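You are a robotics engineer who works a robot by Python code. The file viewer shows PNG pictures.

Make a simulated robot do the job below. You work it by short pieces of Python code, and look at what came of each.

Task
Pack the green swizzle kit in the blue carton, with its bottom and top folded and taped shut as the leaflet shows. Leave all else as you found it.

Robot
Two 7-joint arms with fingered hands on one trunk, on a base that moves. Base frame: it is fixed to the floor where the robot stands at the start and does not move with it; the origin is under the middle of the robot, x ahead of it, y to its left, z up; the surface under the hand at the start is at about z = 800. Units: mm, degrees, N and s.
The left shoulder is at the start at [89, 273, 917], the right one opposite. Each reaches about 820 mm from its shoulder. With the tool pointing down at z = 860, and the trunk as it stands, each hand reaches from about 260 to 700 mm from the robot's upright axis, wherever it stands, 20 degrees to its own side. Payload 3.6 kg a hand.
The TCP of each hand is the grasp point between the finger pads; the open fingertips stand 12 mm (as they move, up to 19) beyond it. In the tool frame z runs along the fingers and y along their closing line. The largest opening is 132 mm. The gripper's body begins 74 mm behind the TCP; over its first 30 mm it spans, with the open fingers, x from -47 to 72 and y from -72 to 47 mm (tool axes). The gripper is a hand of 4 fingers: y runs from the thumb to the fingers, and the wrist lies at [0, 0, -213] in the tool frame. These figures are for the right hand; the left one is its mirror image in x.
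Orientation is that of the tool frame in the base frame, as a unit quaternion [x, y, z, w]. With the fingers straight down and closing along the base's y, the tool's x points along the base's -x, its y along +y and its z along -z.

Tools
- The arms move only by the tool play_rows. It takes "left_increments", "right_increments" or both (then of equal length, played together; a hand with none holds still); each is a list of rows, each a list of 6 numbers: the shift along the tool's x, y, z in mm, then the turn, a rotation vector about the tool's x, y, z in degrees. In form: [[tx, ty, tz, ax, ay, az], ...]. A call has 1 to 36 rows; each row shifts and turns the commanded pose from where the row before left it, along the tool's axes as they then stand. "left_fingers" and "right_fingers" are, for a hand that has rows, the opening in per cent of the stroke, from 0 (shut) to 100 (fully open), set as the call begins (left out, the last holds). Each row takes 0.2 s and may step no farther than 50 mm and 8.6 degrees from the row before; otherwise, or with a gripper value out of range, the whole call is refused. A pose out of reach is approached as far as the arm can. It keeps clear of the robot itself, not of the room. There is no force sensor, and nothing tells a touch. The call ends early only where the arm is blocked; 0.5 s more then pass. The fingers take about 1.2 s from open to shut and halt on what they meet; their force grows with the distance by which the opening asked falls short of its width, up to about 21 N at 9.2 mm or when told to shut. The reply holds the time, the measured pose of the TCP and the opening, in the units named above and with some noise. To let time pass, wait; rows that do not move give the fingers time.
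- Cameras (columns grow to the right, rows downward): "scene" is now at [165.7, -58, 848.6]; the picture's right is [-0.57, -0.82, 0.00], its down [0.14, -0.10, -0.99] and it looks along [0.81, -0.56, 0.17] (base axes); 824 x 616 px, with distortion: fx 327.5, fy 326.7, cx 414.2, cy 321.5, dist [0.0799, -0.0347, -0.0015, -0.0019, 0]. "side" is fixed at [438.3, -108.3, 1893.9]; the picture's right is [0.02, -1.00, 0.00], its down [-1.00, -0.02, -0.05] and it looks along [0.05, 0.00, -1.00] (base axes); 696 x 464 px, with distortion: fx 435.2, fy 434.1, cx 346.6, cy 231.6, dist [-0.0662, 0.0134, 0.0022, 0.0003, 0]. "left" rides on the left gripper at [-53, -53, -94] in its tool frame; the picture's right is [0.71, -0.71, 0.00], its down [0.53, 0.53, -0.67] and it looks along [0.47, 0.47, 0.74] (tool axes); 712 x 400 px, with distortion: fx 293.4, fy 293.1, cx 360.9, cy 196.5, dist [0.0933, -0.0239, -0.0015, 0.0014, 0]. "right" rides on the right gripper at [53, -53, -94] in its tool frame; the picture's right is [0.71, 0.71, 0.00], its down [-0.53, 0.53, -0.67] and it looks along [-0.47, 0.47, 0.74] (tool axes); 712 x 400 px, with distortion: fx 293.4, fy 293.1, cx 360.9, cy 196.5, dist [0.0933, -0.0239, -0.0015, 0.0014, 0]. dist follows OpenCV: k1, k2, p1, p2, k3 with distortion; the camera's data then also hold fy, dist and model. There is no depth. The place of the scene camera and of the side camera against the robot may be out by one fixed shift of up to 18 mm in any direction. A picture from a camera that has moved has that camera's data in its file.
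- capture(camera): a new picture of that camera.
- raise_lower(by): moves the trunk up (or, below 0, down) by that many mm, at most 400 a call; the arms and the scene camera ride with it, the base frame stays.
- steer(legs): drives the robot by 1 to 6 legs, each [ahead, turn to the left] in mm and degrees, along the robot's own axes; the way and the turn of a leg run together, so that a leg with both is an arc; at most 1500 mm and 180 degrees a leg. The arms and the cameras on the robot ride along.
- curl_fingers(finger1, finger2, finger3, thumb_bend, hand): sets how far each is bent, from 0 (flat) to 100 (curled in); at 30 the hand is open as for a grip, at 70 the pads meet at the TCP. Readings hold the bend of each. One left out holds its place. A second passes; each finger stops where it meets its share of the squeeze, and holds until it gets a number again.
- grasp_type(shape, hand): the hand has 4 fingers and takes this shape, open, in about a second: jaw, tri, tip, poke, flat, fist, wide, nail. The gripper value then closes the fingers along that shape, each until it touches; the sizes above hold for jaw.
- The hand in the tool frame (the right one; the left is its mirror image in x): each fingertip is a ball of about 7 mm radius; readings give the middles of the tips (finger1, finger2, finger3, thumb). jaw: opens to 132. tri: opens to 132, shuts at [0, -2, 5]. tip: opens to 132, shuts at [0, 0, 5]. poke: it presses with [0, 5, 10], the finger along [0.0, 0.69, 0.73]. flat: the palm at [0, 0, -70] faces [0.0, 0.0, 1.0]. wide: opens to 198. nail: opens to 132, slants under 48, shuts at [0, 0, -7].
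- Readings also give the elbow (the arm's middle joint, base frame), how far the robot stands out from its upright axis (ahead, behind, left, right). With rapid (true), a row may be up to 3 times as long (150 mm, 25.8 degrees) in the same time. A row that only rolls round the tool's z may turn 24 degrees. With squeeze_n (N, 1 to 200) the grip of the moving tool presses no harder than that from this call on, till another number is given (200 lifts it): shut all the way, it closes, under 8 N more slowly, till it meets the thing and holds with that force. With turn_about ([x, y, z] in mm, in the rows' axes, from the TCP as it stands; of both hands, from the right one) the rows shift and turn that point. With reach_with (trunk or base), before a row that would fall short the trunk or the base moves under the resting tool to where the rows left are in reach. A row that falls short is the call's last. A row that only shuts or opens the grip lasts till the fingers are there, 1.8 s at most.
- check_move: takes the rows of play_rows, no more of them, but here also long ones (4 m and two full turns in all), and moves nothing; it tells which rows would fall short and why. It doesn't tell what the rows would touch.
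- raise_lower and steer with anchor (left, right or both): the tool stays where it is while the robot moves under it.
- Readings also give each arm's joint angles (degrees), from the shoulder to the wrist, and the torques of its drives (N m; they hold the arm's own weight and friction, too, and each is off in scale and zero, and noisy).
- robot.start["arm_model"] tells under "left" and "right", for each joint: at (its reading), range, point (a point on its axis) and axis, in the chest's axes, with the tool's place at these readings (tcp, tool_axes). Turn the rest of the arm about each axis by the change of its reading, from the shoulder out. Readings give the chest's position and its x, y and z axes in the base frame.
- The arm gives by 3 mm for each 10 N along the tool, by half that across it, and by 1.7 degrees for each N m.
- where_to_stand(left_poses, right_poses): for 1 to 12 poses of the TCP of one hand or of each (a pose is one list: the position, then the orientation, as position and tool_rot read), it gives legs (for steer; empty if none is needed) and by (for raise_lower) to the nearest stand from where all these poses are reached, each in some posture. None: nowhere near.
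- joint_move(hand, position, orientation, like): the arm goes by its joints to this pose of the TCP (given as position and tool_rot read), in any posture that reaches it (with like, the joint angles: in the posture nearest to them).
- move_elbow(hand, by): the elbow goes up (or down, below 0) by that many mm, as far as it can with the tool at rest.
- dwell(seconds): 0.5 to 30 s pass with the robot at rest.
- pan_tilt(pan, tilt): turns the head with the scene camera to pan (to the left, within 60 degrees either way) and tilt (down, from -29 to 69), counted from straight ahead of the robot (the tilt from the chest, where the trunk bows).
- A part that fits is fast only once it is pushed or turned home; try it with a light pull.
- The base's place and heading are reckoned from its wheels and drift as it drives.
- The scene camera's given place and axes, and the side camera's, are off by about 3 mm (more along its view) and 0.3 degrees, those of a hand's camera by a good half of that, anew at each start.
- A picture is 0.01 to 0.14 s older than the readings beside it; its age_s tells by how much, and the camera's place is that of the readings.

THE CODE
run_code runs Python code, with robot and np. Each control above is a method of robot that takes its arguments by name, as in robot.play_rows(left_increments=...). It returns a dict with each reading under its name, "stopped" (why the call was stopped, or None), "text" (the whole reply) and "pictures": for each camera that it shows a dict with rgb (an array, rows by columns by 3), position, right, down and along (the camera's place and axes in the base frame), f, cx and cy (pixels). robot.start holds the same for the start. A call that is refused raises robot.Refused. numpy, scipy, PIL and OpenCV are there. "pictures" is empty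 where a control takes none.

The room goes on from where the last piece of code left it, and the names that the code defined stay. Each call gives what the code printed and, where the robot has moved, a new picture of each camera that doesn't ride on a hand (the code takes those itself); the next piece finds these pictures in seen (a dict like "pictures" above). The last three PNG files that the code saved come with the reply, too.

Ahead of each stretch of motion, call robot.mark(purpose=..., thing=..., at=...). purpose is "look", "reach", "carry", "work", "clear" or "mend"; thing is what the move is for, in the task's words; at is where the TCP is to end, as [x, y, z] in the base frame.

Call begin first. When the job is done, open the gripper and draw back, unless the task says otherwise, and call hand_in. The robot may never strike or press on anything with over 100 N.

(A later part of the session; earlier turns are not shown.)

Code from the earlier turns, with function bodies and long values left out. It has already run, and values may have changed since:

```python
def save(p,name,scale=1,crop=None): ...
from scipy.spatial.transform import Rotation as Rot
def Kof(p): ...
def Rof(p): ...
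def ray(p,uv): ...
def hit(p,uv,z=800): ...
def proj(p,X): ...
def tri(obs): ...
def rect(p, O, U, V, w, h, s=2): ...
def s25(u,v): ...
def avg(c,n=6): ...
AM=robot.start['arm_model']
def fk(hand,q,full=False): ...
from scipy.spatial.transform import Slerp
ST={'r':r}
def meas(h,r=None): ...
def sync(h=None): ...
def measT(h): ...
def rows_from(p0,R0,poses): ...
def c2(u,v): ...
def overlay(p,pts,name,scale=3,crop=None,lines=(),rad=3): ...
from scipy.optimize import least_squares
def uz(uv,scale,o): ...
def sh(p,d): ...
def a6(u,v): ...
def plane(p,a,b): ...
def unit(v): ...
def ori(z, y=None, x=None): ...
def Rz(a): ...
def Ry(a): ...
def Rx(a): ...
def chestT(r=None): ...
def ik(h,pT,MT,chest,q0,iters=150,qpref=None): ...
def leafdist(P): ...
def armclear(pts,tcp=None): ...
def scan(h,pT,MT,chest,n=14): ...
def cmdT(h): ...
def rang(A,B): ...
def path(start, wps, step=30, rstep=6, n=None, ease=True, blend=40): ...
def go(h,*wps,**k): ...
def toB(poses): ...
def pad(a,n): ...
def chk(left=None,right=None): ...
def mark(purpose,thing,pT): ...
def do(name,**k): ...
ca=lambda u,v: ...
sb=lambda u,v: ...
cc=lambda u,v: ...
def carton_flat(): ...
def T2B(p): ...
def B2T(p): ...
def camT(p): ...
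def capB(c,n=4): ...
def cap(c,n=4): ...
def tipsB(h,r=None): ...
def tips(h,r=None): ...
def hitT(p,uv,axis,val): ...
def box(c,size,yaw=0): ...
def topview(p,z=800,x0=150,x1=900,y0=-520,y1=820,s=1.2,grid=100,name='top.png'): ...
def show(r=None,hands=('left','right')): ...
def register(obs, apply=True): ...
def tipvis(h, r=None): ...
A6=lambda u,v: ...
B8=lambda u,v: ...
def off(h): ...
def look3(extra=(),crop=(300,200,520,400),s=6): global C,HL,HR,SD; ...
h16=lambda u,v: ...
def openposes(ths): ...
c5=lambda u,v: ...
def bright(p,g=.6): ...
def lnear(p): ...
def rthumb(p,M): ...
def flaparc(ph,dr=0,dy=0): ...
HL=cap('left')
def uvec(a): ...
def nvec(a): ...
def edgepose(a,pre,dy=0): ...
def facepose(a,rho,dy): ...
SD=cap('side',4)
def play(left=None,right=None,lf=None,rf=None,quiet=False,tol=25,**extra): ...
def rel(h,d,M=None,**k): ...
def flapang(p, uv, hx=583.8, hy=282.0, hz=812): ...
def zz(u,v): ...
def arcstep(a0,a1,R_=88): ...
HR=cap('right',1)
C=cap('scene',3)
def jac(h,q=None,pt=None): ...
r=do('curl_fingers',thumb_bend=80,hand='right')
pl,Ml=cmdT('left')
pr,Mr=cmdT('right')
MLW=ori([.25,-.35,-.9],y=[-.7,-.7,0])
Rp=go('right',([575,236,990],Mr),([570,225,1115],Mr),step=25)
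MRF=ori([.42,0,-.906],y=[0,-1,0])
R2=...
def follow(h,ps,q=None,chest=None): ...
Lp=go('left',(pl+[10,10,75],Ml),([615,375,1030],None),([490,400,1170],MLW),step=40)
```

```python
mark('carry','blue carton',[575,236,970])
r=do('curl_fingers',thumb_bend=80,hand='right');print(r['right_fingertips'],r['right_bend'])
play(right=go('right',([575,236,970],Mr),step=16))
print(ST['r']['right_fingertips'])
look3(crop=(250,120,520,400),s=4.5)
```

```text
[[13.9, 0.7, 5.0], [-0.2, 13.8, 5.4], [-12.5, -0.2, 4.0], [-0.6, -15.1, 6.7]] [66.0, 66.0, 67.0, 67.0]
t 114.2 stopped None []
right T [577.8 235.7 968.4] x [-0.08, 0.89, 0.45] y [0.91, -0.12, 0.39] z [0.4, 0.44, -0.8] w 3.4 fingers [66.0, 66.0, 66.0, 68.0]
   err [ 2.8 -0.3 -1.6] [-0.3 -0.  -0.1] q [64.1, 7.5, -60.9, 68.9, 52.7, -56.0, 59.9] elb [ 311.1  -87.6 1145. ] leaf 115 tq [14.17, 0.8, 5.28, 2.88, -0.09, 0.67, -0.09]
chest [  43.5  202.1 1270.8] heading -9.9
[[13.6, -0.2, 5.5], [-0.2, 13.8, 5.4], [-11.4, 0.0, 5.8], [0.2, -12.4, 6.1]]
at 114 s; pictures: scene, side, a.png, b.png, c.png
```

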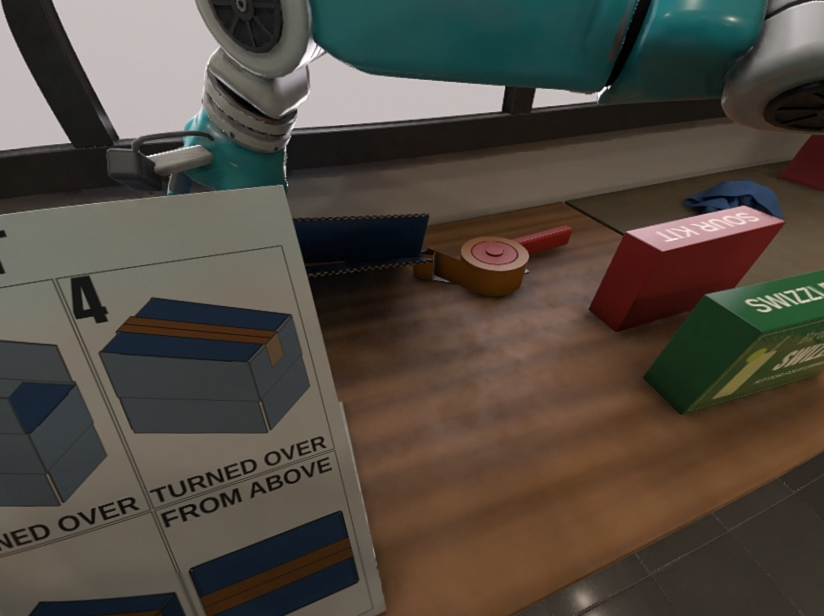

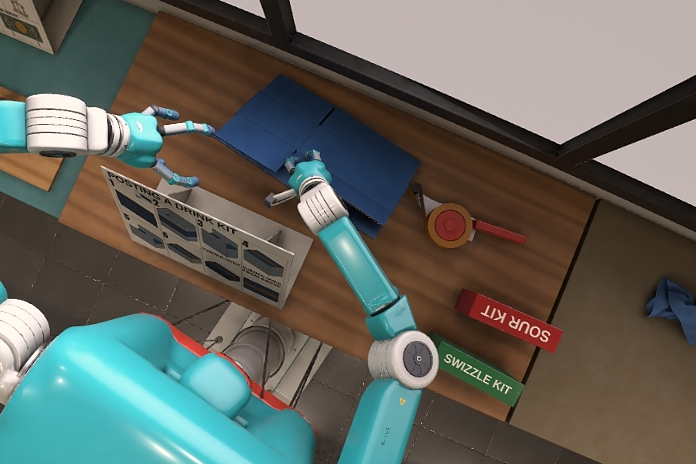

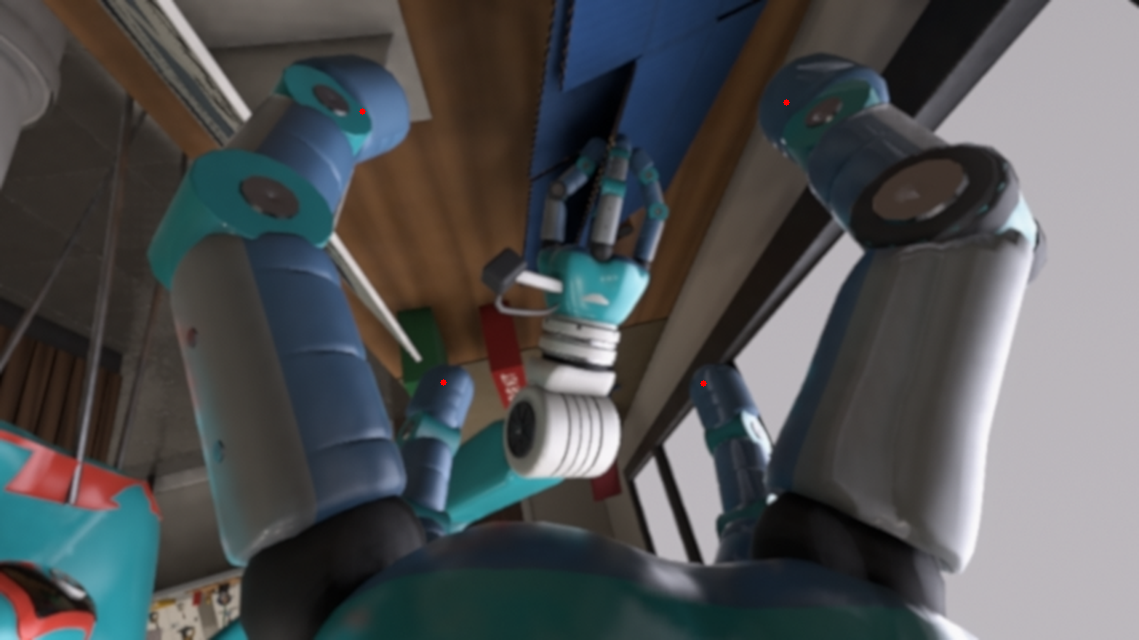

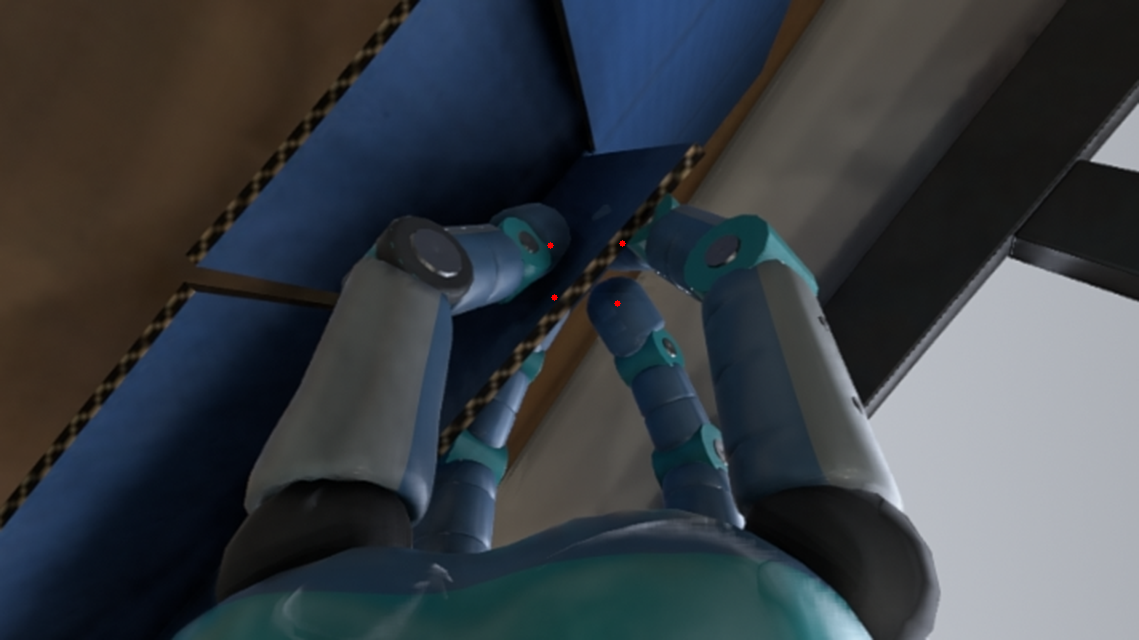

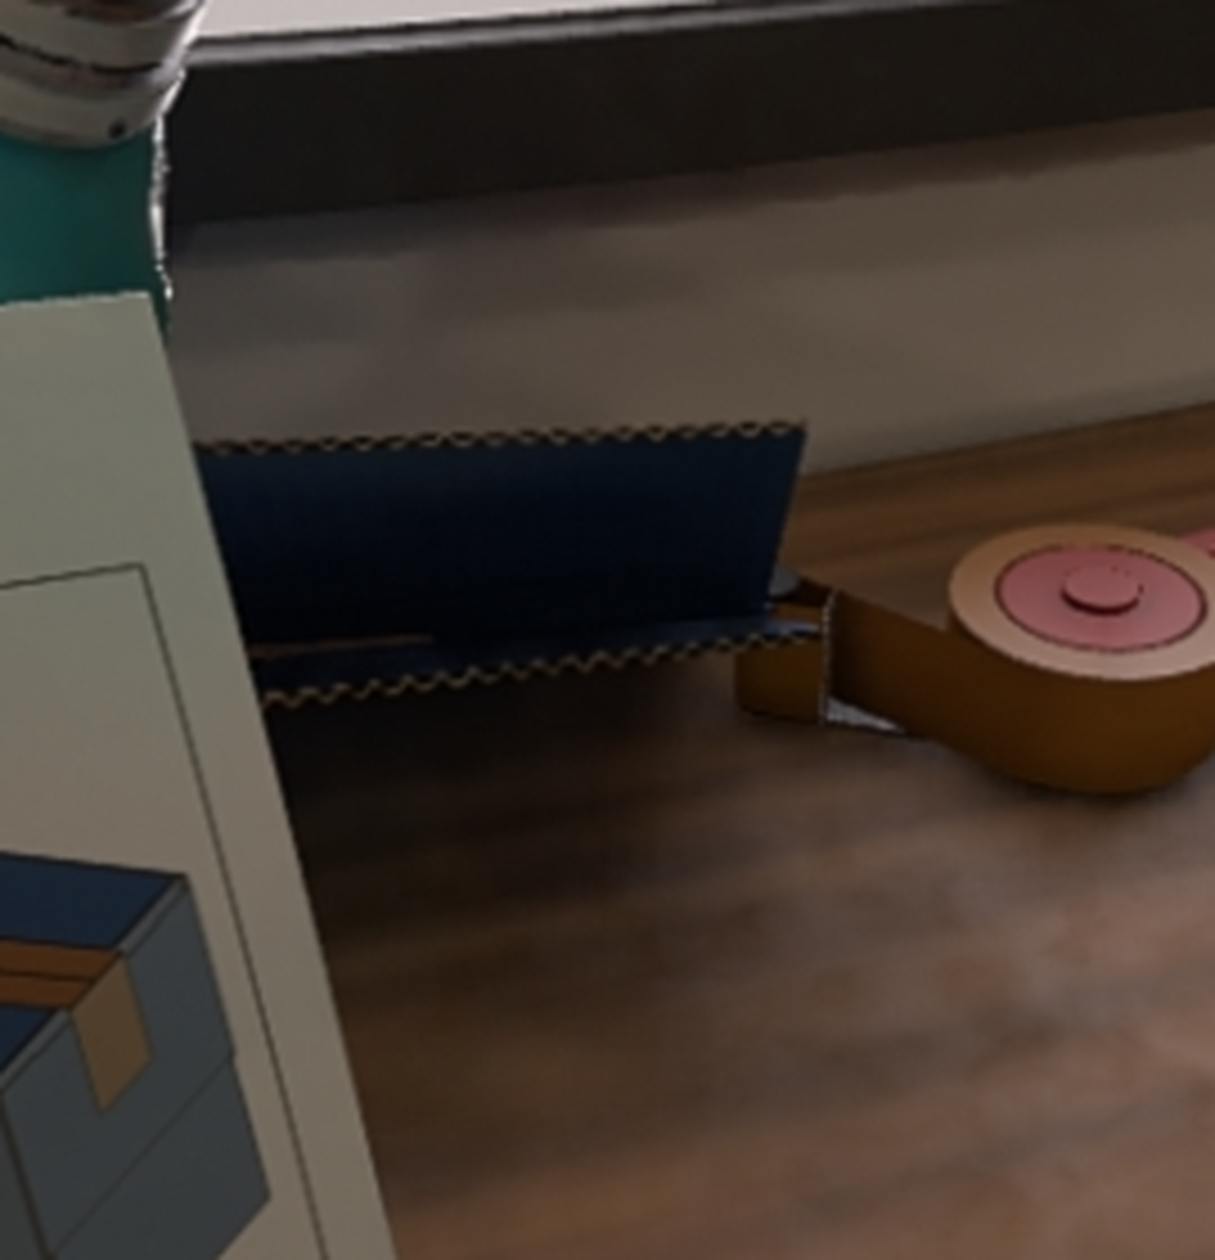

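```python
mark('carry','blue carton',[570,230,1115])
play(right=go('right',([578,236,1050],Mr),([570,230,1115],Mr),step=20))
print(ST['r']['right_fingertips'])
look3(crop=(200,0,520,330),s=3.5)
```

```text
t 116.5 stopped None []
right T [ 572.3  229.8 1112.4] x [-0.08, 0.89, 0.46] y [0.91, -0.12, 0.39] z [0.4, 0.45, -0.8] w 3.3 fingers [66.0, 66.0, 66.0, 68.0]
   err [ 2.3 -0.2 -2.6] [-0.1  0.1  0.1] q [75.4, 12.7, -52.7, 78.9, 60.5, -70.8, 64.8] elb [ 336.  -103.7 1212.8] leaf 179 tq [15.49, 2.66, 6.16, 2.19, -0.14, 0.64, -0.08]
chest [  43.5  202.9 1271.2] heading -9.9
[[13.4, -0.4, 5.9], [-0.2, 13.8, 5.4], [-11.4, 0.0, 5.8], [0.2, -12.4, 6.1]]
at 116 s; pictures: scene, side, a.png, b.png, c.png
```

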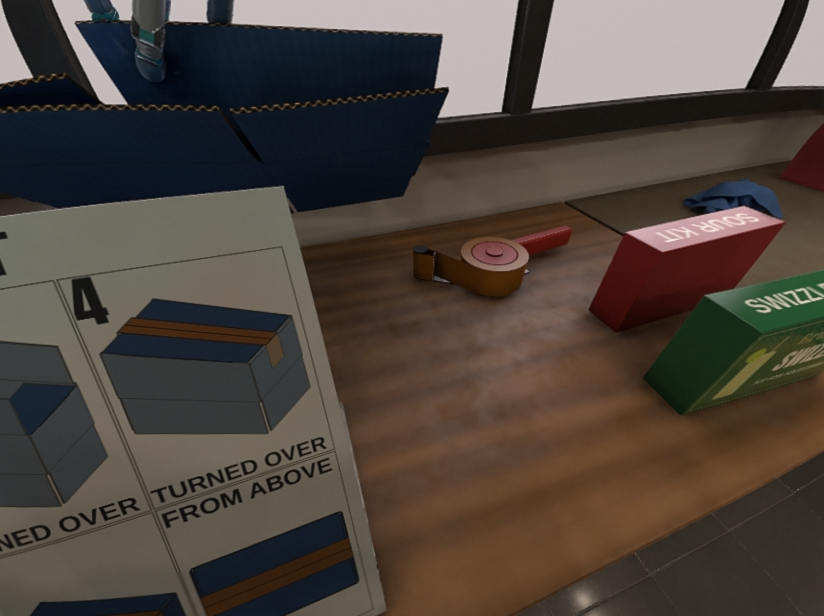

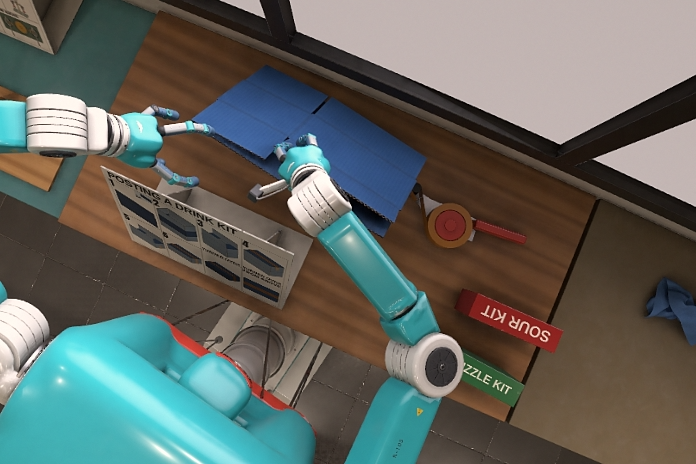

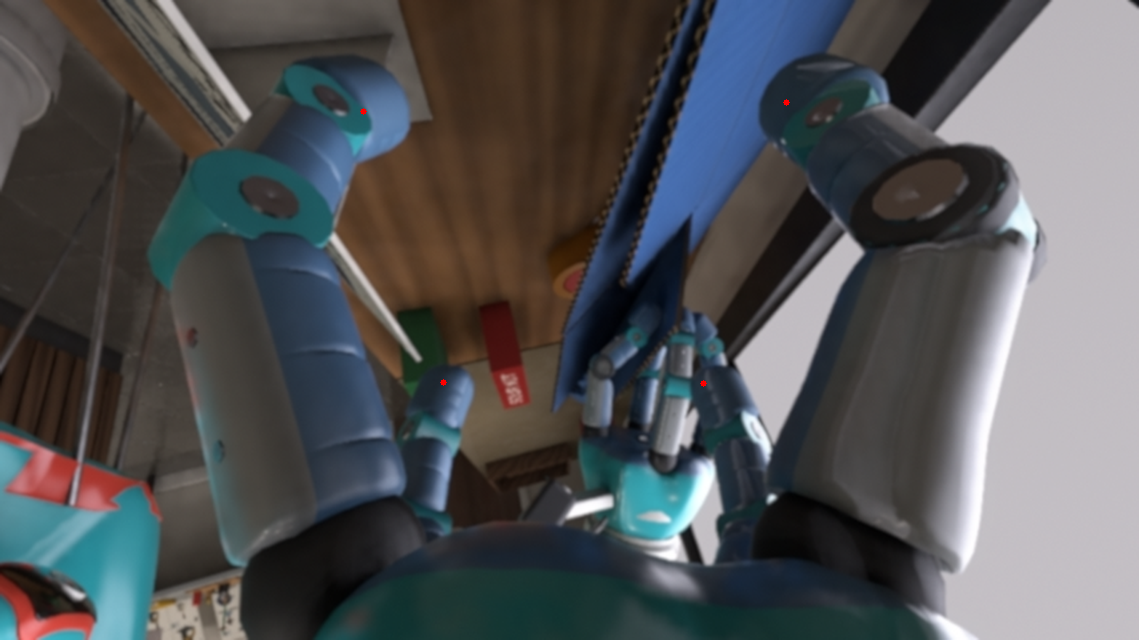

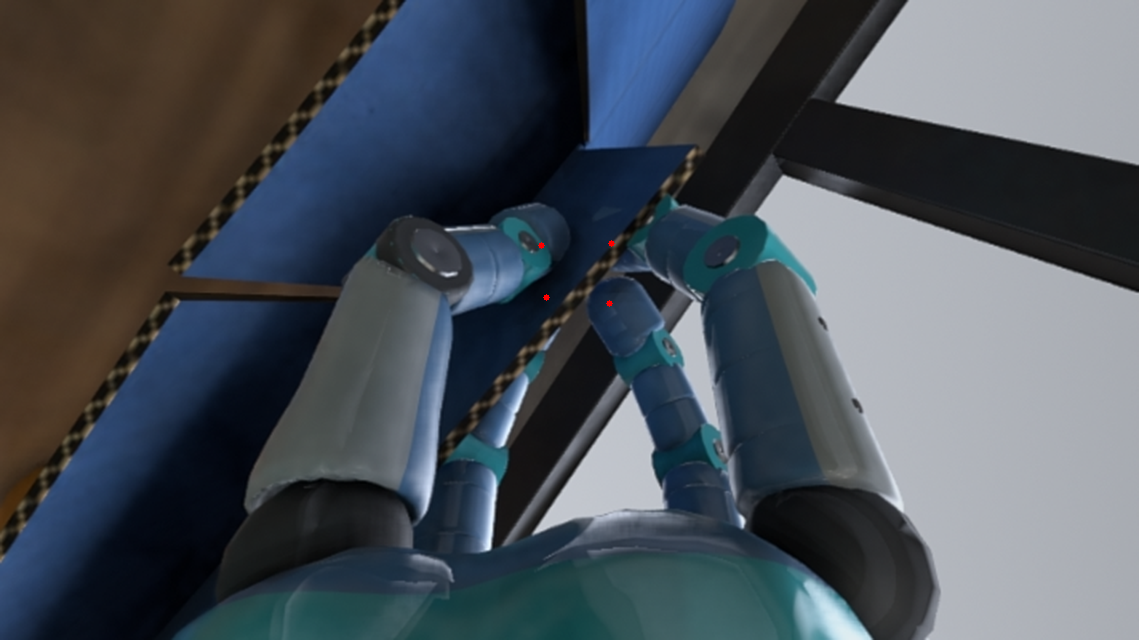

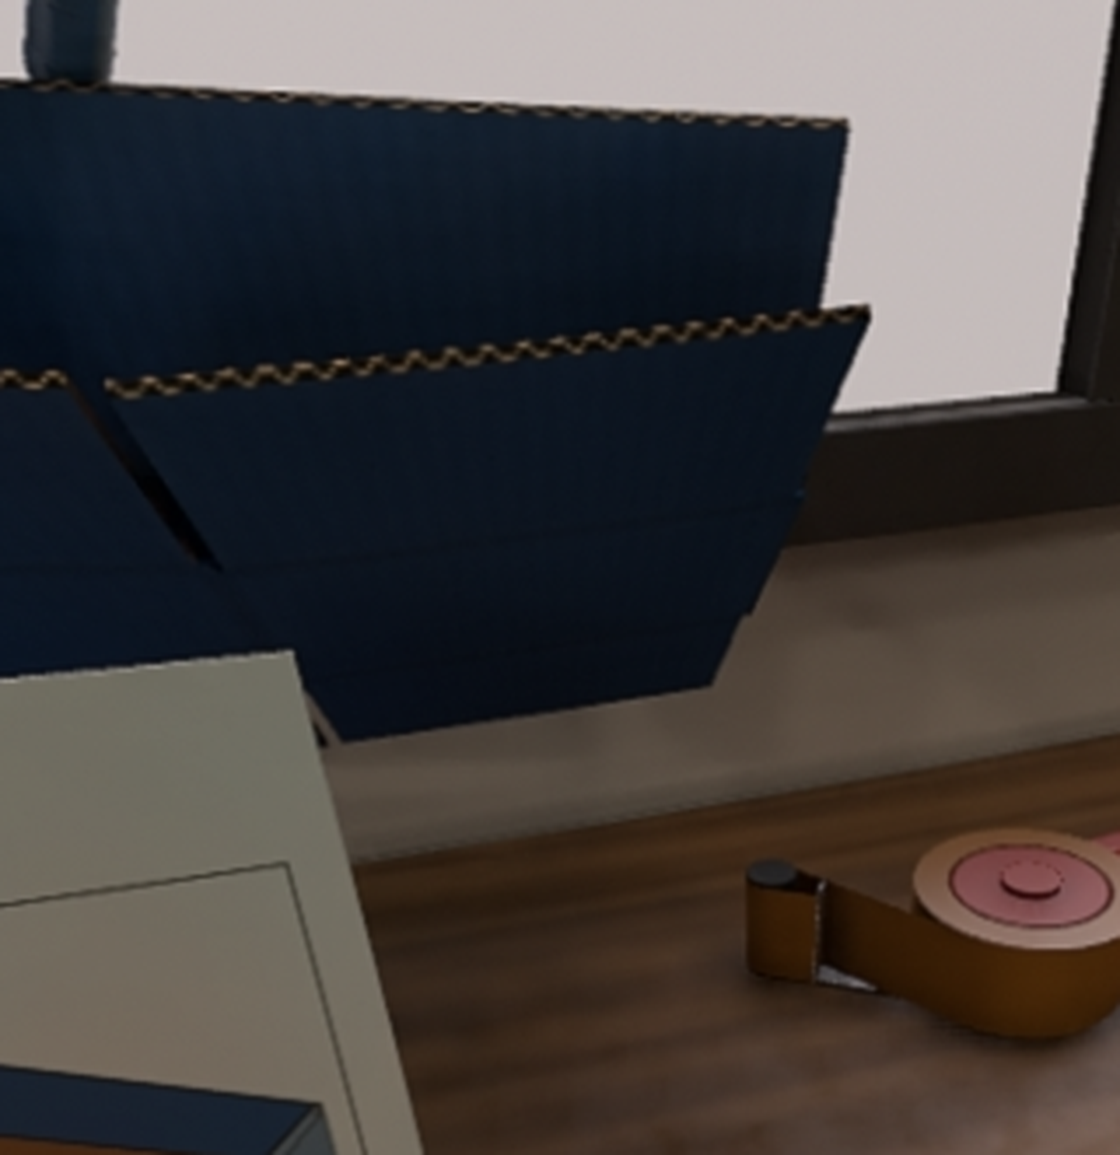

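```python
CD=dict(L=264.,W=168.,H=100.,FL=85.,FS=83.,g=3.)
def carton(pos,R,th,top=(0,0,0,0),bot=(0,0,0,0),D=None):
    # origin: corner A at the level of the upper hinges; x along wall 0, y inward, z up. flap angle >0 inward
    D=D or CD;L,W,H=D['L'],D['W'],D['H'];t=np.radians(th);d=np.array([np.cos(t),np.sin(t),0])
    Cn=[np.zeros(3),np.array([L,0,0]),np.array([L,0,0])+W*d,W*d];Z=np.array([0,0,1.]);P={};lines=[]
    T=lambda v:np.array(pos)+R@v
    for i in range(4):
        a,b=Cn[i],Cn[(i+1)%4];e=unit(b-a);n=np.cross(Z,e);F=D['FL'] if i%2==0 else D['FS']
        P['ABCD'[i]+'t']=T(a);P['ABCD'[i]+'b']=T(a-H*Z)
        lines.append([T(a),T(b),T(b-H*Z),T(a-H*Z),T(a)])
        for k,an,s,z0 in (('t',top[i],1,0),('b',bot[i],-1,-H)):
            an=np.radians(an);u=s*Z*np.cos(an)+n*np.sin(an);a1=a+D['g']*e+z0*Z;b1=b-D['g']*e+z0*Z
            P[f'{k}{i}a']=T(a1+F*u);P[f'{k}{i}b']=T(b1+F*u);P[f'{k}{i}ha']=T(a1);P[f'{k}{i}hb']=T(b1)
            lines.append([T(a1),T(a1+F*u),T(b1+F*u),T(b1)])
    return P,lines
def cmodel(s): return carton([s['x'],s['y'],s['z']],Rot.from_rotvec(np.radians([s['rx'],s['ry'],s['rz']])).as_matrix()@s['R0'],s['th'],[s[f't{i}'] for i in range(4)],[s[f'b{i}'] for i in range(4)],{k:s.get(k,CD[k]) for k in CD})
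def cR(s): return Rot.from_rotvec(np.radians([s['rx'],s['ry'],s['rz']])).as_matrix()@s['R0']
def cstate(pos,R,th,top=(0,0,0,0),bot=(0,0,0,0)):
    s=dict(x=pos[0],y=pos[1],z=pos[2],rx=0,ry=0,rz=0,R0=R,th=th);s.update({f't{i}':top[i] for i in range(4)});s.update({f'b{i}':bot[i] for i in range(4)});s.update(CD);return s
def cfit(s0,obs,free,prior=.01):
    def mk(x): s=dict(s0);s.update(dict(zip(free,x)));return s
    x0=np.array([s0[k] for k in free],float)
    def res(x):
        P=cmodel(mk(x))[0];return np.r_[np.concatenate([proj(p,P[k])[0]-np.array(uv) for p,k,uv in obs]),prior*(x-x0)]
    o=least_squares(res,x0,loss='soft_l1');s=mk(o.x)
    print({k:round(float(s[k]),1) for k in free});print('res',[(k,o.fun[2*i:2*i+2].round(1).tolist()) for i,(p,k,uv) in enumerate(obs)])
    s['R0']=cR(s);s['rx']=s['ry']=s['rz']=0;print('axes',s['R0'].T.round(3).tolist());return s
R0=Rz(-7)@Ry(-55)@np.array([[0,1,0],[-1,0,0],[0,0,1]]).T
s0=cstate([560,10,1060],R0,2,(-35,0,0,0))
cc=lambda u,v:(200+(u+.5)/3.5-.5,(v+.5)/3.5-.5)
obs=[(C,'t0b',(77,21)),(C,'t0a',cc(848,123)),(C,'t3a',cc(107,387)),(C,'t3b',cc(870,313)),(C,'t2b',cc(68,378)),(C,'b3a',cc(342,744)),(C,'b3b',cc(713,684)),(C,'At',cc(805,493)),(C,'Ab',cc(752,613)),(C,'Dt',cc(215,570)),
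 (SD,'b1b',(267,65)),(SD,'b0a',(426,159)),(SD,'b0b',(330,97)),(SD,'t3b',(385,237)),(HR,'t0b',(697/1.6,149/1.6)),(HR,'t2b',(177/1.6,270/1.6)),(HR,'t3a',(172/1.6,295/1.6))]
S1=cfit(s0,obs,['x','y','z','rx','ry','rz','t0','th','L','W','H','FL','FS','t2','t3'],prior=.1)
P,ln=cmodel(S1)
overlay(C,[],'a.png',2,(0,0,560,330),lines=ln);overlay(SD,[],'b.png',4,(150,30,500,280),lines=ln);overlay(HL,[],'c.png',1.8,lines=ln)
pm,Mm=measT('right');print('carton axes in tool',(Mm.T@S1['R0']).T.round(3),'TCP in carton',S1['R0'].T@(pm-P['At']))
```

```text
{'x': 562.1, 'y': 12.4, 'z': 1038.4, 'rx': 2.2, 'ry': 2.6, 'rz': -1.8, 't0': -26.9, 'th': 6.3, 'L': 259.6, 'W': 170.1, 'H': 93.9, 'FL': 91.0, 'FS': 87.4, 't2': -0.2, 't3': -0.5}
res [('t0b', [0.7, 2.1]), ('t0a', [0.6, 0.5]), ('t3a', [0.0, 0.4]), ('t3b', [0.9, -0.9]), ('t2b', [-0.3, -0.4]), ('b3a', [1.0, -0.7]), ('b3b', [-0.1, 0.7]), ('At', [-0.6, 0.0]), ('Ab', [-0.3, -0.2]), ('Dt', [0.3, -0.9]), ('b1b', [-1.7, 0.0]), ('b0a', [-0.7, -1.3]), ('b0b', [0.5, 0.1]), ('t3b', [-3.2, -0.8]), ('t0b', [0.5, 0.1]), ('t2b', [-0.4, 0.1]), ('t3a', [0.1, -0.4])]
axes [[0.154, 0.988, 0.031], [-0.603, 0.119, -0.789], [-0.783, 0.103, 0.613]]
carton axes in tool [[ 0.9  0.   0.5]
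 [-0.2 -0.9  0.4]
 [ 0.4 -0.5 -0.8]] TCP in carton [218.6 -38.7  59.8]
at 116 s; pictures: a.png, b.png, c.png
```

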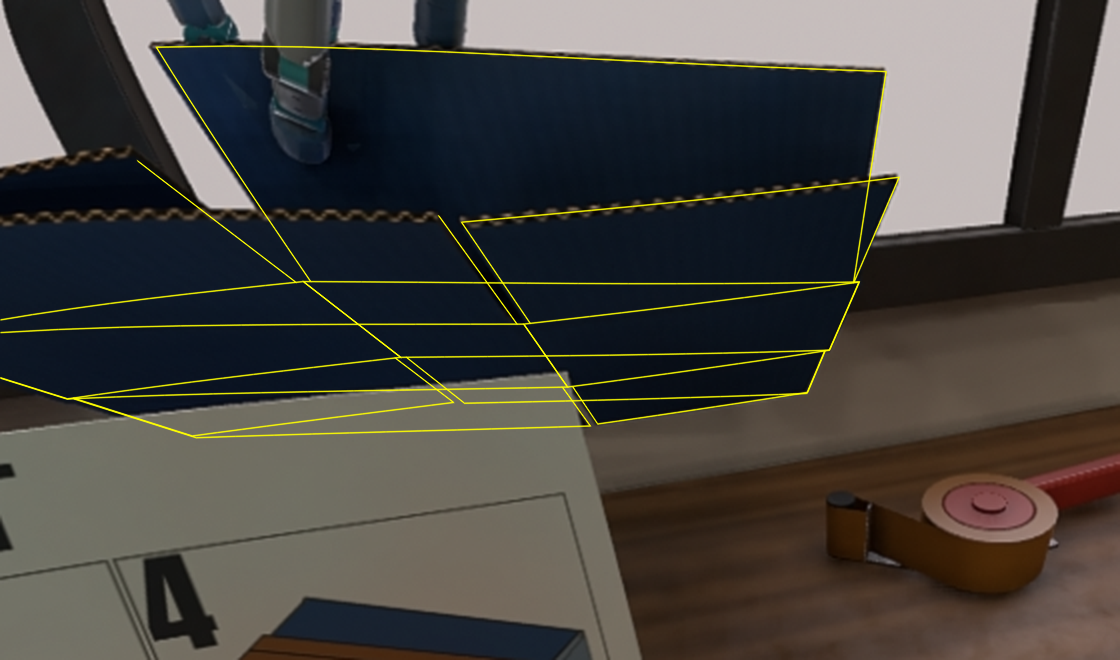

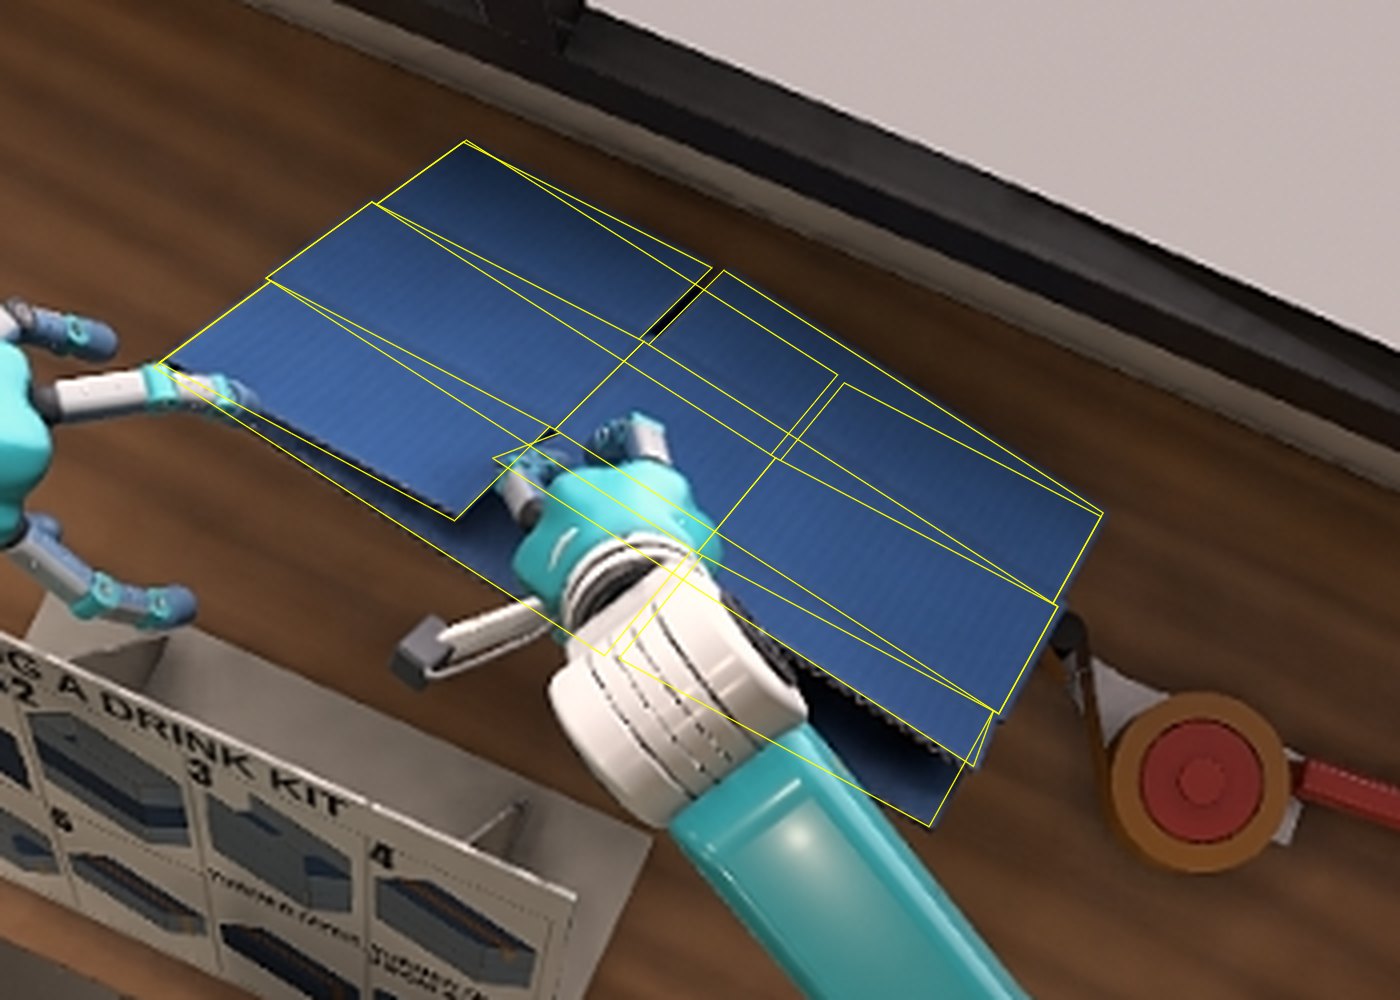

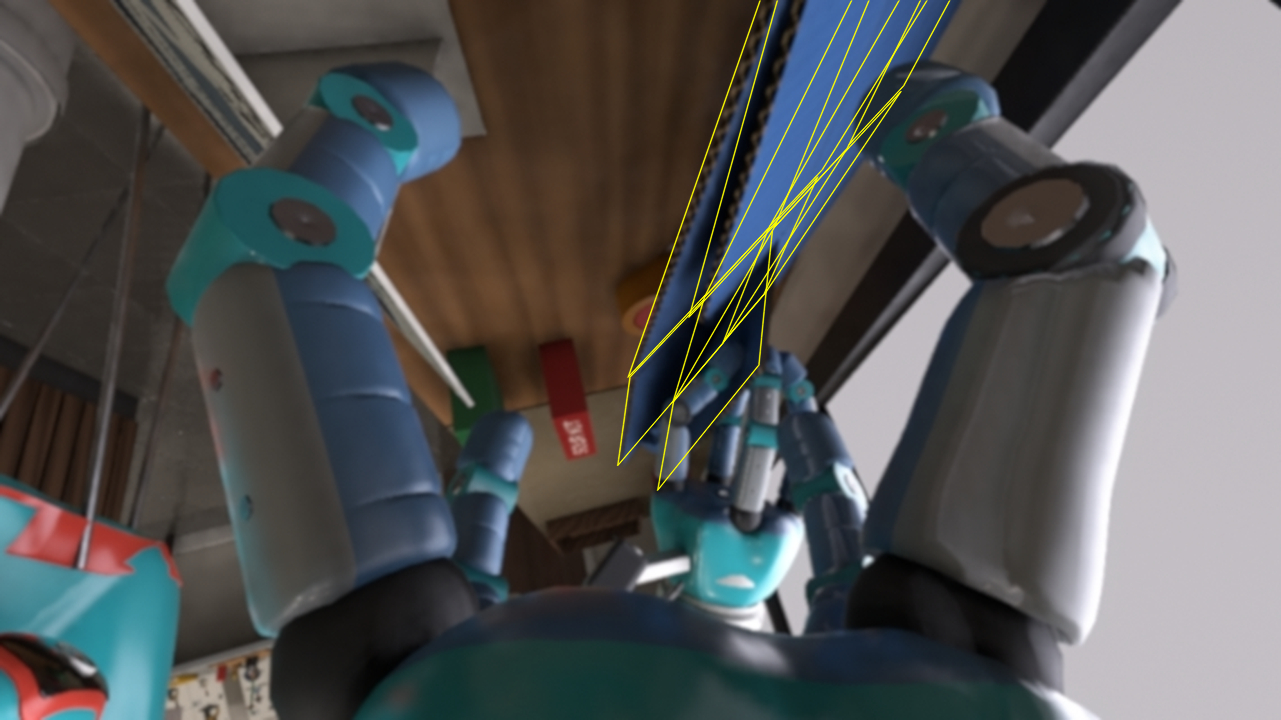

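```python
CD.update(L=262.,W=169.,H=98.,FL=87.,FS=85.)
S1=cfit({**S1,**CD},obs,['x','y','z','rx','ry','rz','t0','th'],prior=.1)
pm,Mm=measT('right');Rc=S1['R0'];A=np.array([S1['x'],S1['y'],S1['z']])
# hand in the frame of the held flap
Rf=Rc@Rx(-S1['t0']);pf=Rf.T@(pm-A);Mf=Rf.T@Mm;print('TCP in flap',pf,Mf.T.round(2).tolist())
def handfor(A,Rc,t0): Rf=Rc@Rx(-t0);return np.array(A)+Rf@pf,Rf@Mf
def cartonfor(p,M,t0): Rf=M@Mf.T;return p-Rf@pf,Rf@Rx(t0)
pT,MT=handfor([335,40,1062],np.eye(3),-37);print(pT,MT.T.round(2).tolist())
pr,Mr=cmdT('right');OFFR2=pm-pr
R2=go('right',([580,110,1118],Slerp([0,1],Rot.from_matrix([Mr,MT]))(.5).as_matrix()),(pT-OFFR2,MT),step=22,rstep=5)
def dense(ln): return np.concatenate([np.linspace(a,b,8) for L in ln for a,b in zip(L[:-1],L[1:])])
for i,((p,M),(q,e,pts,c)) in enumerate(zip(R2,follow('right',R2))):
    t0=-27-10*i/len(R2);a,R_=cartonfor(p+OFFR2,M,t0);X=dense(carton(a,R_,5,(t0,0,0,0))[1])
    if i%2==0 or i==len(R2)-1: print(p,q.round(0),round(e,1),'leaf',round(min(leafdist(x) for x in X)),'min',X.min(0).round(0),'max',X.max(0).round(0))
chk(right=R2)
MLP=ori([.35,0,-.94],y=[0,-1,0])
L2=go('left',([545,150,1225],MLP),n=len(R2))
for (p,M),(q,e,pts,c) in list(zip(L2,follow('left',L2)))[::5]: print(p,q.round(0),round(e,1),pts[3].round(0),round(c))
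chk(left=L2,right=R2)
```

```text
{'x': 558.4, 'y': 13.2, 'z': 1039.9, 'rx': -0.1, 'ry': -0.1, 'rz': -0.4, 't0': -29.8, 'th': 6.2}
res [('t0b', [-0.8, 2.9]), ('t0a', [-0.6, 0.9]), ('t3a', [0.4, 0.4]), ('t3b', [0.7, -0.5]), ('t2b', [0.9, 0.9]), ('b3a', [2.2, -1.1]), ('b3b', [0.7, 0.7]), ('At', [0.2, -0.7]), ('Ab', [0.0, 0.6]), ('Dt', [0.4, -2.1]), ('b1b', [-1.7, -0.5]), ('b0a', [-1.0, 0.0]), ('b0b', [-0.5, 0.1]), ('t3b', [-4.1, -0.1]), ('t0b', [8.2, -0.1]), ('t2b', [1.4, 0.7]), ('t3a', [-2.8, -0.1])]
axes [[0.161, 0.987, 0.03], [-0.601, 0.122, -0.79], [-0.783, 0.109, 0.612]]
TCP in flap [218.2  -5.6  69. ] [[0.87, 0.04, 0.48], [0.04, -1.0, 0.01], [0.48, 0.01, -0.88]]
[ 553.2   -6.  1113.7] [[0.87, -0.26, 0.41], [0.04, -0.8, -0.6], [0.48, 0.54, -0.69]]
Traceback (most recent call last):
  File "code66", line 14, in <module>
    if i%2==0 or i==len(R2)-1: print(p,q.round(0),round(e,1),'leaf',round(min(leafdist(x) for x in X)),'min',X.min(0).round(0),'max',X.max(0).round(0))
                                                                    ~~~~~^^^^^^^^^^^^^^^^^^^^^^^^^^^^^
TypeError: type numpy.ndarray doesn't define __round__ method
at 116 s; pictures: none, as the robot has not moved
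```

```python
for i,((p,M),(q,e,pts,c)) in enumerate(zip(R2,follow('right',R2))):
    t0=-30-7*i/len(R2);a,R_=cartonfor(p+OFFR2,M,t0);X=dense(carton(a,R_,5,(t0,0,0,0))[1])
    if i%2==0 or i==len(R2)-1: print(p,q.round(0),round(e,1),'leaf',np.round(np.min(leafdist(X))),'min',X.min(0).round(0),'max',X.max(0).round(0))
chk(right=R2)
MLP=ori([.35,0,-.94],y=[0,-1,0])
L2=go('left',([545,150,1225],MLP),n=len(R2))
for (p,M),(q,e,pts,c) in list(zip(L2,follow('left',L2)))[::5]: print(p,q.round(0),round(e,1),pts[3].round(0),round(c))
chk(left=L2,right=R2)
```

```text
[ 570.4  225.1 1115.1] [ 75.  14. -52.  80.  60. -71.  67.] 0.1 leaf 109.0 min [487.  -9. 917.] max [ 766.  442. 1129.]
[ 572.3  202.3 1115.7] [ 72.  16. -50.  83.  61. -72.  73.] 0.2 leaf 103.0 min [463. -28. 898.] max [ 778.  420. 1133.]
[ 574.4  177.7 1116.3] [ 69.  19. -47.  85.  61. -72.  80.] 0.2 leaf 99.0 min [439. -42. 876.] max [ 790.  392. 1136.]
[ 576.4  153.1 1116.9] [ 66.  21. -44.  87.  62. -73.  87.] 0.2 leaf 98.0 min [417. -48. 859.] max [ 799.  359. 1146.]
[ 578.3  128.5 1117.5] [ 63.  23. -41.  89.  63. -74.  94.] 0.2 leaf 100.0 min [398. -48. 847.] max [ 806.  322. 1157.]
[ 577.3  104.2 1117.8] [ 60.  26. -38.  91.  63. -74. 101.] 0.2 leaf 103.0 min [380. -41. 840.] max [ 809.  281. 1165.]
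[ 572.5   80.3 1117.6] [ 57.  28. -35.  94.  64. -75. 108.] 0.2 leaf 106.0 min [363. -29. 838.] max [ 804.  236. 1168.]
[ 566.5   56.5 1117.2] [ 54.  30. -31.  97.  64. -76. 116.] 0.2 leaf 112.0 min [349. -21. 841.] max [ 796.  188. 1167.]
[ 560.6   32.8 1116.9] [ 51.  32. -28.  99.  65. -76. 124.] 0.2 leaf 121.0 min [341. -18. 851.] max [ 785.  138. 1163.]
[ 554.6    9.  1116.5] [ 47.  34. -25. 101.  65. -77. 132.] 0.2 leaf 117.0 min [337. -14. 865.] max [ 772.   87. 1156.]
[ 550.9   -5.9 1116.3] [ 46.  34. -23. 102.  66. -78. 136.] 0.0 leaf 116.0 min [335. -12. 877.] max [ 765.   56. 1149.]
CHECK every row is in reach
right fingertips at the last pose, as now bent (base frame): [[504.0, -227.0, 1117.0], [491.0, -230.0, 1104.0], [487.0, -213.0, 1106.0], [499.0, -211.0, 1119.0]]
[ 491.1  394.9 1171.1] [104.  90. -95. 128. -78.  55. 112.] 0.1 [ 289.  713. 1406.] 186
[ 504.8  332.7 1184.8] [109.  76. -95. 124. -84.  59. 137.] 0.0 [ 341.  657. 1428.] 204
[ 518.9  268.6 1198.9] [114.  61. -95. 115. -84.  65. 156.] 0.0 [ 377.  582. 1449.] 222
[ 533.   204.5 1213. ] [118.  45. -95. 101. -81.  71. 168.] 0.0 [ 394.  500. 1461.] 241
[ 545.  150. 1225.] [ 124.   32. -101.   84.  -71.   72.  172.] 0.0 [ 381.  420. 1478.] 258
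CHECK every row is in reach
left fingertips at the last pose, as now bent (base frame): [[500.0, -54.0, 1198.0], [526.0, -131.0, 1219.0], [602.0, -99.0, 1240.0], [574.0, -22.0, 1219.0]]
right fingertips at the last pose, as now bent (base frame): [[504.0, -227.0, 1117.0], [491.0, -230.0, 1104.0], [487.0, -213.0, 1106.0], [499.0, -211.0, 1119.0]]
at 116 s; pictures: scene, side
```

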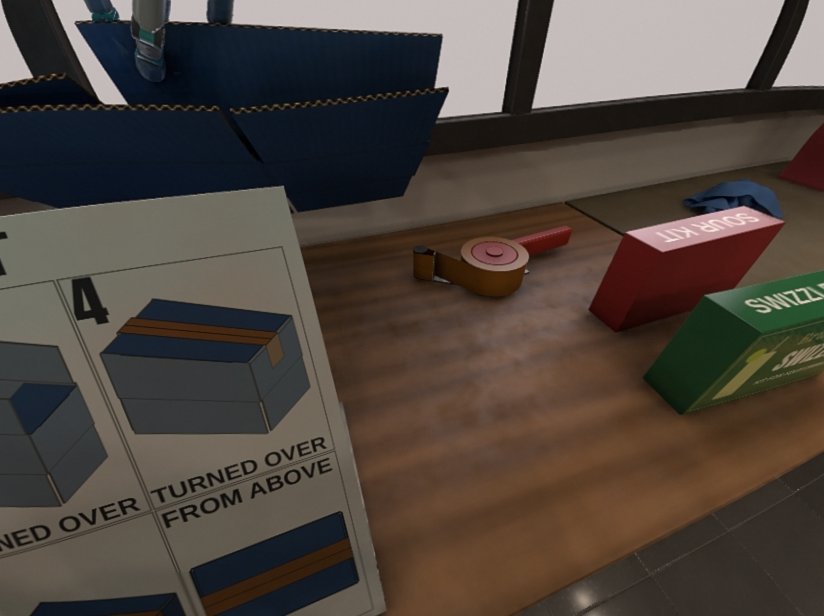

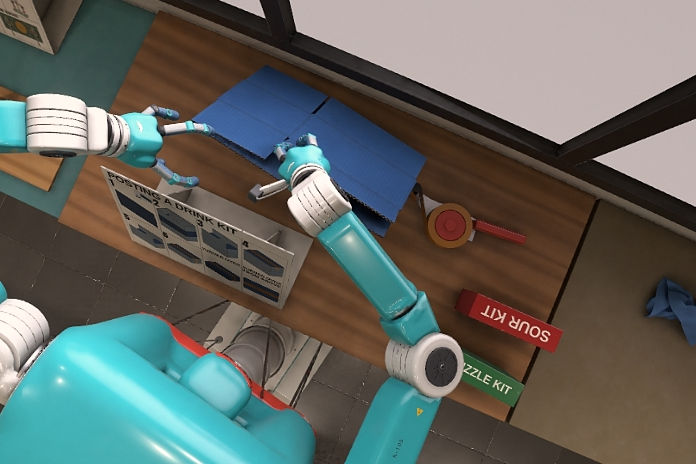

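```python
e0=Rot.from_matrix(Rf:=(Mr@Mf.T)).as_euler('ZYX',degrees=True);e1=Rot.from_matrix(MT@Mf.T).as_euler('ZYX',degrees=True);print(e0,e1)
wp=[]
for u in np.linspace(0,1,9)[1:]:
    wp.append((pr+(pT-OFFR2-pr)*u+np.array([-10,0,6])*np.sin(np.pi*u),Rot.from_euler('ZYX',e0+(e1-e0)*u,degrees=True).as_matrix()@Mf))
R2=go('right',*wp,step=25,rstep=5.5,blend=15)
for i,((p,M),(q,e,pts,c)) in enumerate(zip(R2,follow('right',R2))):
    t0=-30-7*i/len(R2);a,R_=cartonfor(p+OFFR2,M,t0);X=dense(carton(a,R_,5,(t0,0,0,0))[1])
    if i%3==0 or i==len(R2)-1: print(p,q.round(0),round(e,1),'leaf',np.round(np.min(leafdist(X))),'min',X.min(0).round(0),'max',X.max(0).round(0))
MLP=ori([.35,0,-.94],x=[0,-1,0])
L2=go('left',([540,150,1215],MLP),n=len(R2))
for (p,M),(q,e,pts,c) in list(zip(L2,follow('left',L2)))[::5]: print(p,q.round(0),round(e,1),pts[3].round(0),round(c))
t=chk(left=L2,right=R2)
if 'every row is in reach' in t['text']:
    mark('carry','blue carton',pT)
    play(left=L2,right=R2,lf=55)
    look3(crop=(100,0,620,400),s=2.5)
```

```text
[ 80.7  -1.8 -22.5] [-0.  0. 37.]
[ 568.9  224.9 1115.4] [ 75.  13. -52.  80.  61. -72.  67.] 0.1 leaf 108.0 min [484. -12. 918.] max [ 764.  442. 1129.]
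[ 561.4  188.3 1118.3] [ 73.  17. -49.  83.  62. -78.  80.] 0.0 leaf 91.0 min [433. -58. 900.] max [ 764.  405. 1133.]
[ 554.9  149.9 1120.6] [ 71.  20. -45.  87.  65. -83.  92.] 0.0 leaf 86.0 min [388. -79. 887.] max [ 757.  356. 1137.]
[ 550.5  111.6 1121.6] [ 66.  24. -41.  90.  67. -85. 104.] 0.0 leaf 94.0 min [355. -75. 877.] max [ 750.  296. 1138.]
[ 548.7   73.4 1121. ] [ 61.  28. -35.  94.  68. -85. 115.] 0.0 leaf 109.0 min [336. -49. 872.] max [ 747.  227. 1138.]
[ 549.1   35.3 1119.2] [ 54.  32. -30.  98.  68. -82. 126.] 0.0 leaf 117.0 min [331. -20. 872.] max [ 751.  148. 1143.]
[ 550.6   -0.8 1116.7] [ 47.  35. -24. 102.  66. -78. 135.] 0.0 leaf 117.0 min [334. -13. 876.] max [ 764.   66. 1149.]
[ 550.9   -5.9 1116.3] [ 46.  35. -23. 102.  66. -77. 136.] 0.1 leaf 116.0 min [335. -12. 877.] max [ 765.   56. 1149.]
[ 491.1  394.6 1171. ] [104.  90. -95. 128. -77.  55. 110.] 0.1 [ 290.  713. 1406.] 186
[ 504.2  329.1 1182.8] [108.  74. -94. 122. -80.  61. 110.] 0.0 [ 348.  649. 1426.] 205
[ 517.7  261.5 1194.9] [112.  58. -93. 111. -80.  68. 105.] 0.0 [ 386.  570. 1443.] 222
[ 531.2  193.9 1207.1] [116.  42. -93.  97. -79.  74.  94.] 0.0 [ 401.  485. 1451.] 237
CHECK every row is in reach
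left fingertips at the last pose, as now bent (base frame): [[570.0, -20.0, 1209.0], [494.0, -52.0, 1188.0], [522.0, -129.0, 1209.0], [597.0, -97.0, 1230.0]]
right fingertips at the last pose, as now bent (base frame): [[504.0, -227.0, 1116.0], [491.0, -230.0, 1103.0], [487.0, -213.0, 1106.0], [499.0, -211.0, 1118.0]]
t 121.0 stopped None []
left T [ 541.8  149.4 1214.9] x [-0.0, -1.0, 0.0] y [-0.94, -0.0, -0.35] z [0.35, -0.0, -0.94] w 72.0 jaw [48.0, 48.0, 48.0, 48.0]
   err [ 1.8 -0.6 -0.1] [-0.3 -0.  -0.1] q [118.0, 32.5, -93.5, 86.2, -78.8, 76.7, 85.4] elb [ 397.6  428.7 1453.6] leaf 247 tq [12.88, 4.29, 4.23, -3.42, -0.18, 0.11, -0.02]
right T [ 554.2   -6.9 1114.5] x [0.87, -0.26, 0.42] y [0.05, -0.8, -0.59] z [0.49, 0.54, -0.69] w 2.9 fingers [66.0, 66.0, 66.0, 68.0]
   err [ 3.3 -1.1 -1.8] [-0.1 -0.3 -0.1] q [45.6, 34.4, -22.5, 102.2, 65.4, -77.6, 135.9] elb [ 236.1 -252.3 1120. ] leaf 260 tq [13.78, 5.08, 5.24, 2.98, 0.19, 0.7, -0.06]
chest [  43.6  202.9 1271.1] heading -9.9
at 121 s; pictures: scene, side, a.png, b.png, c.png
```

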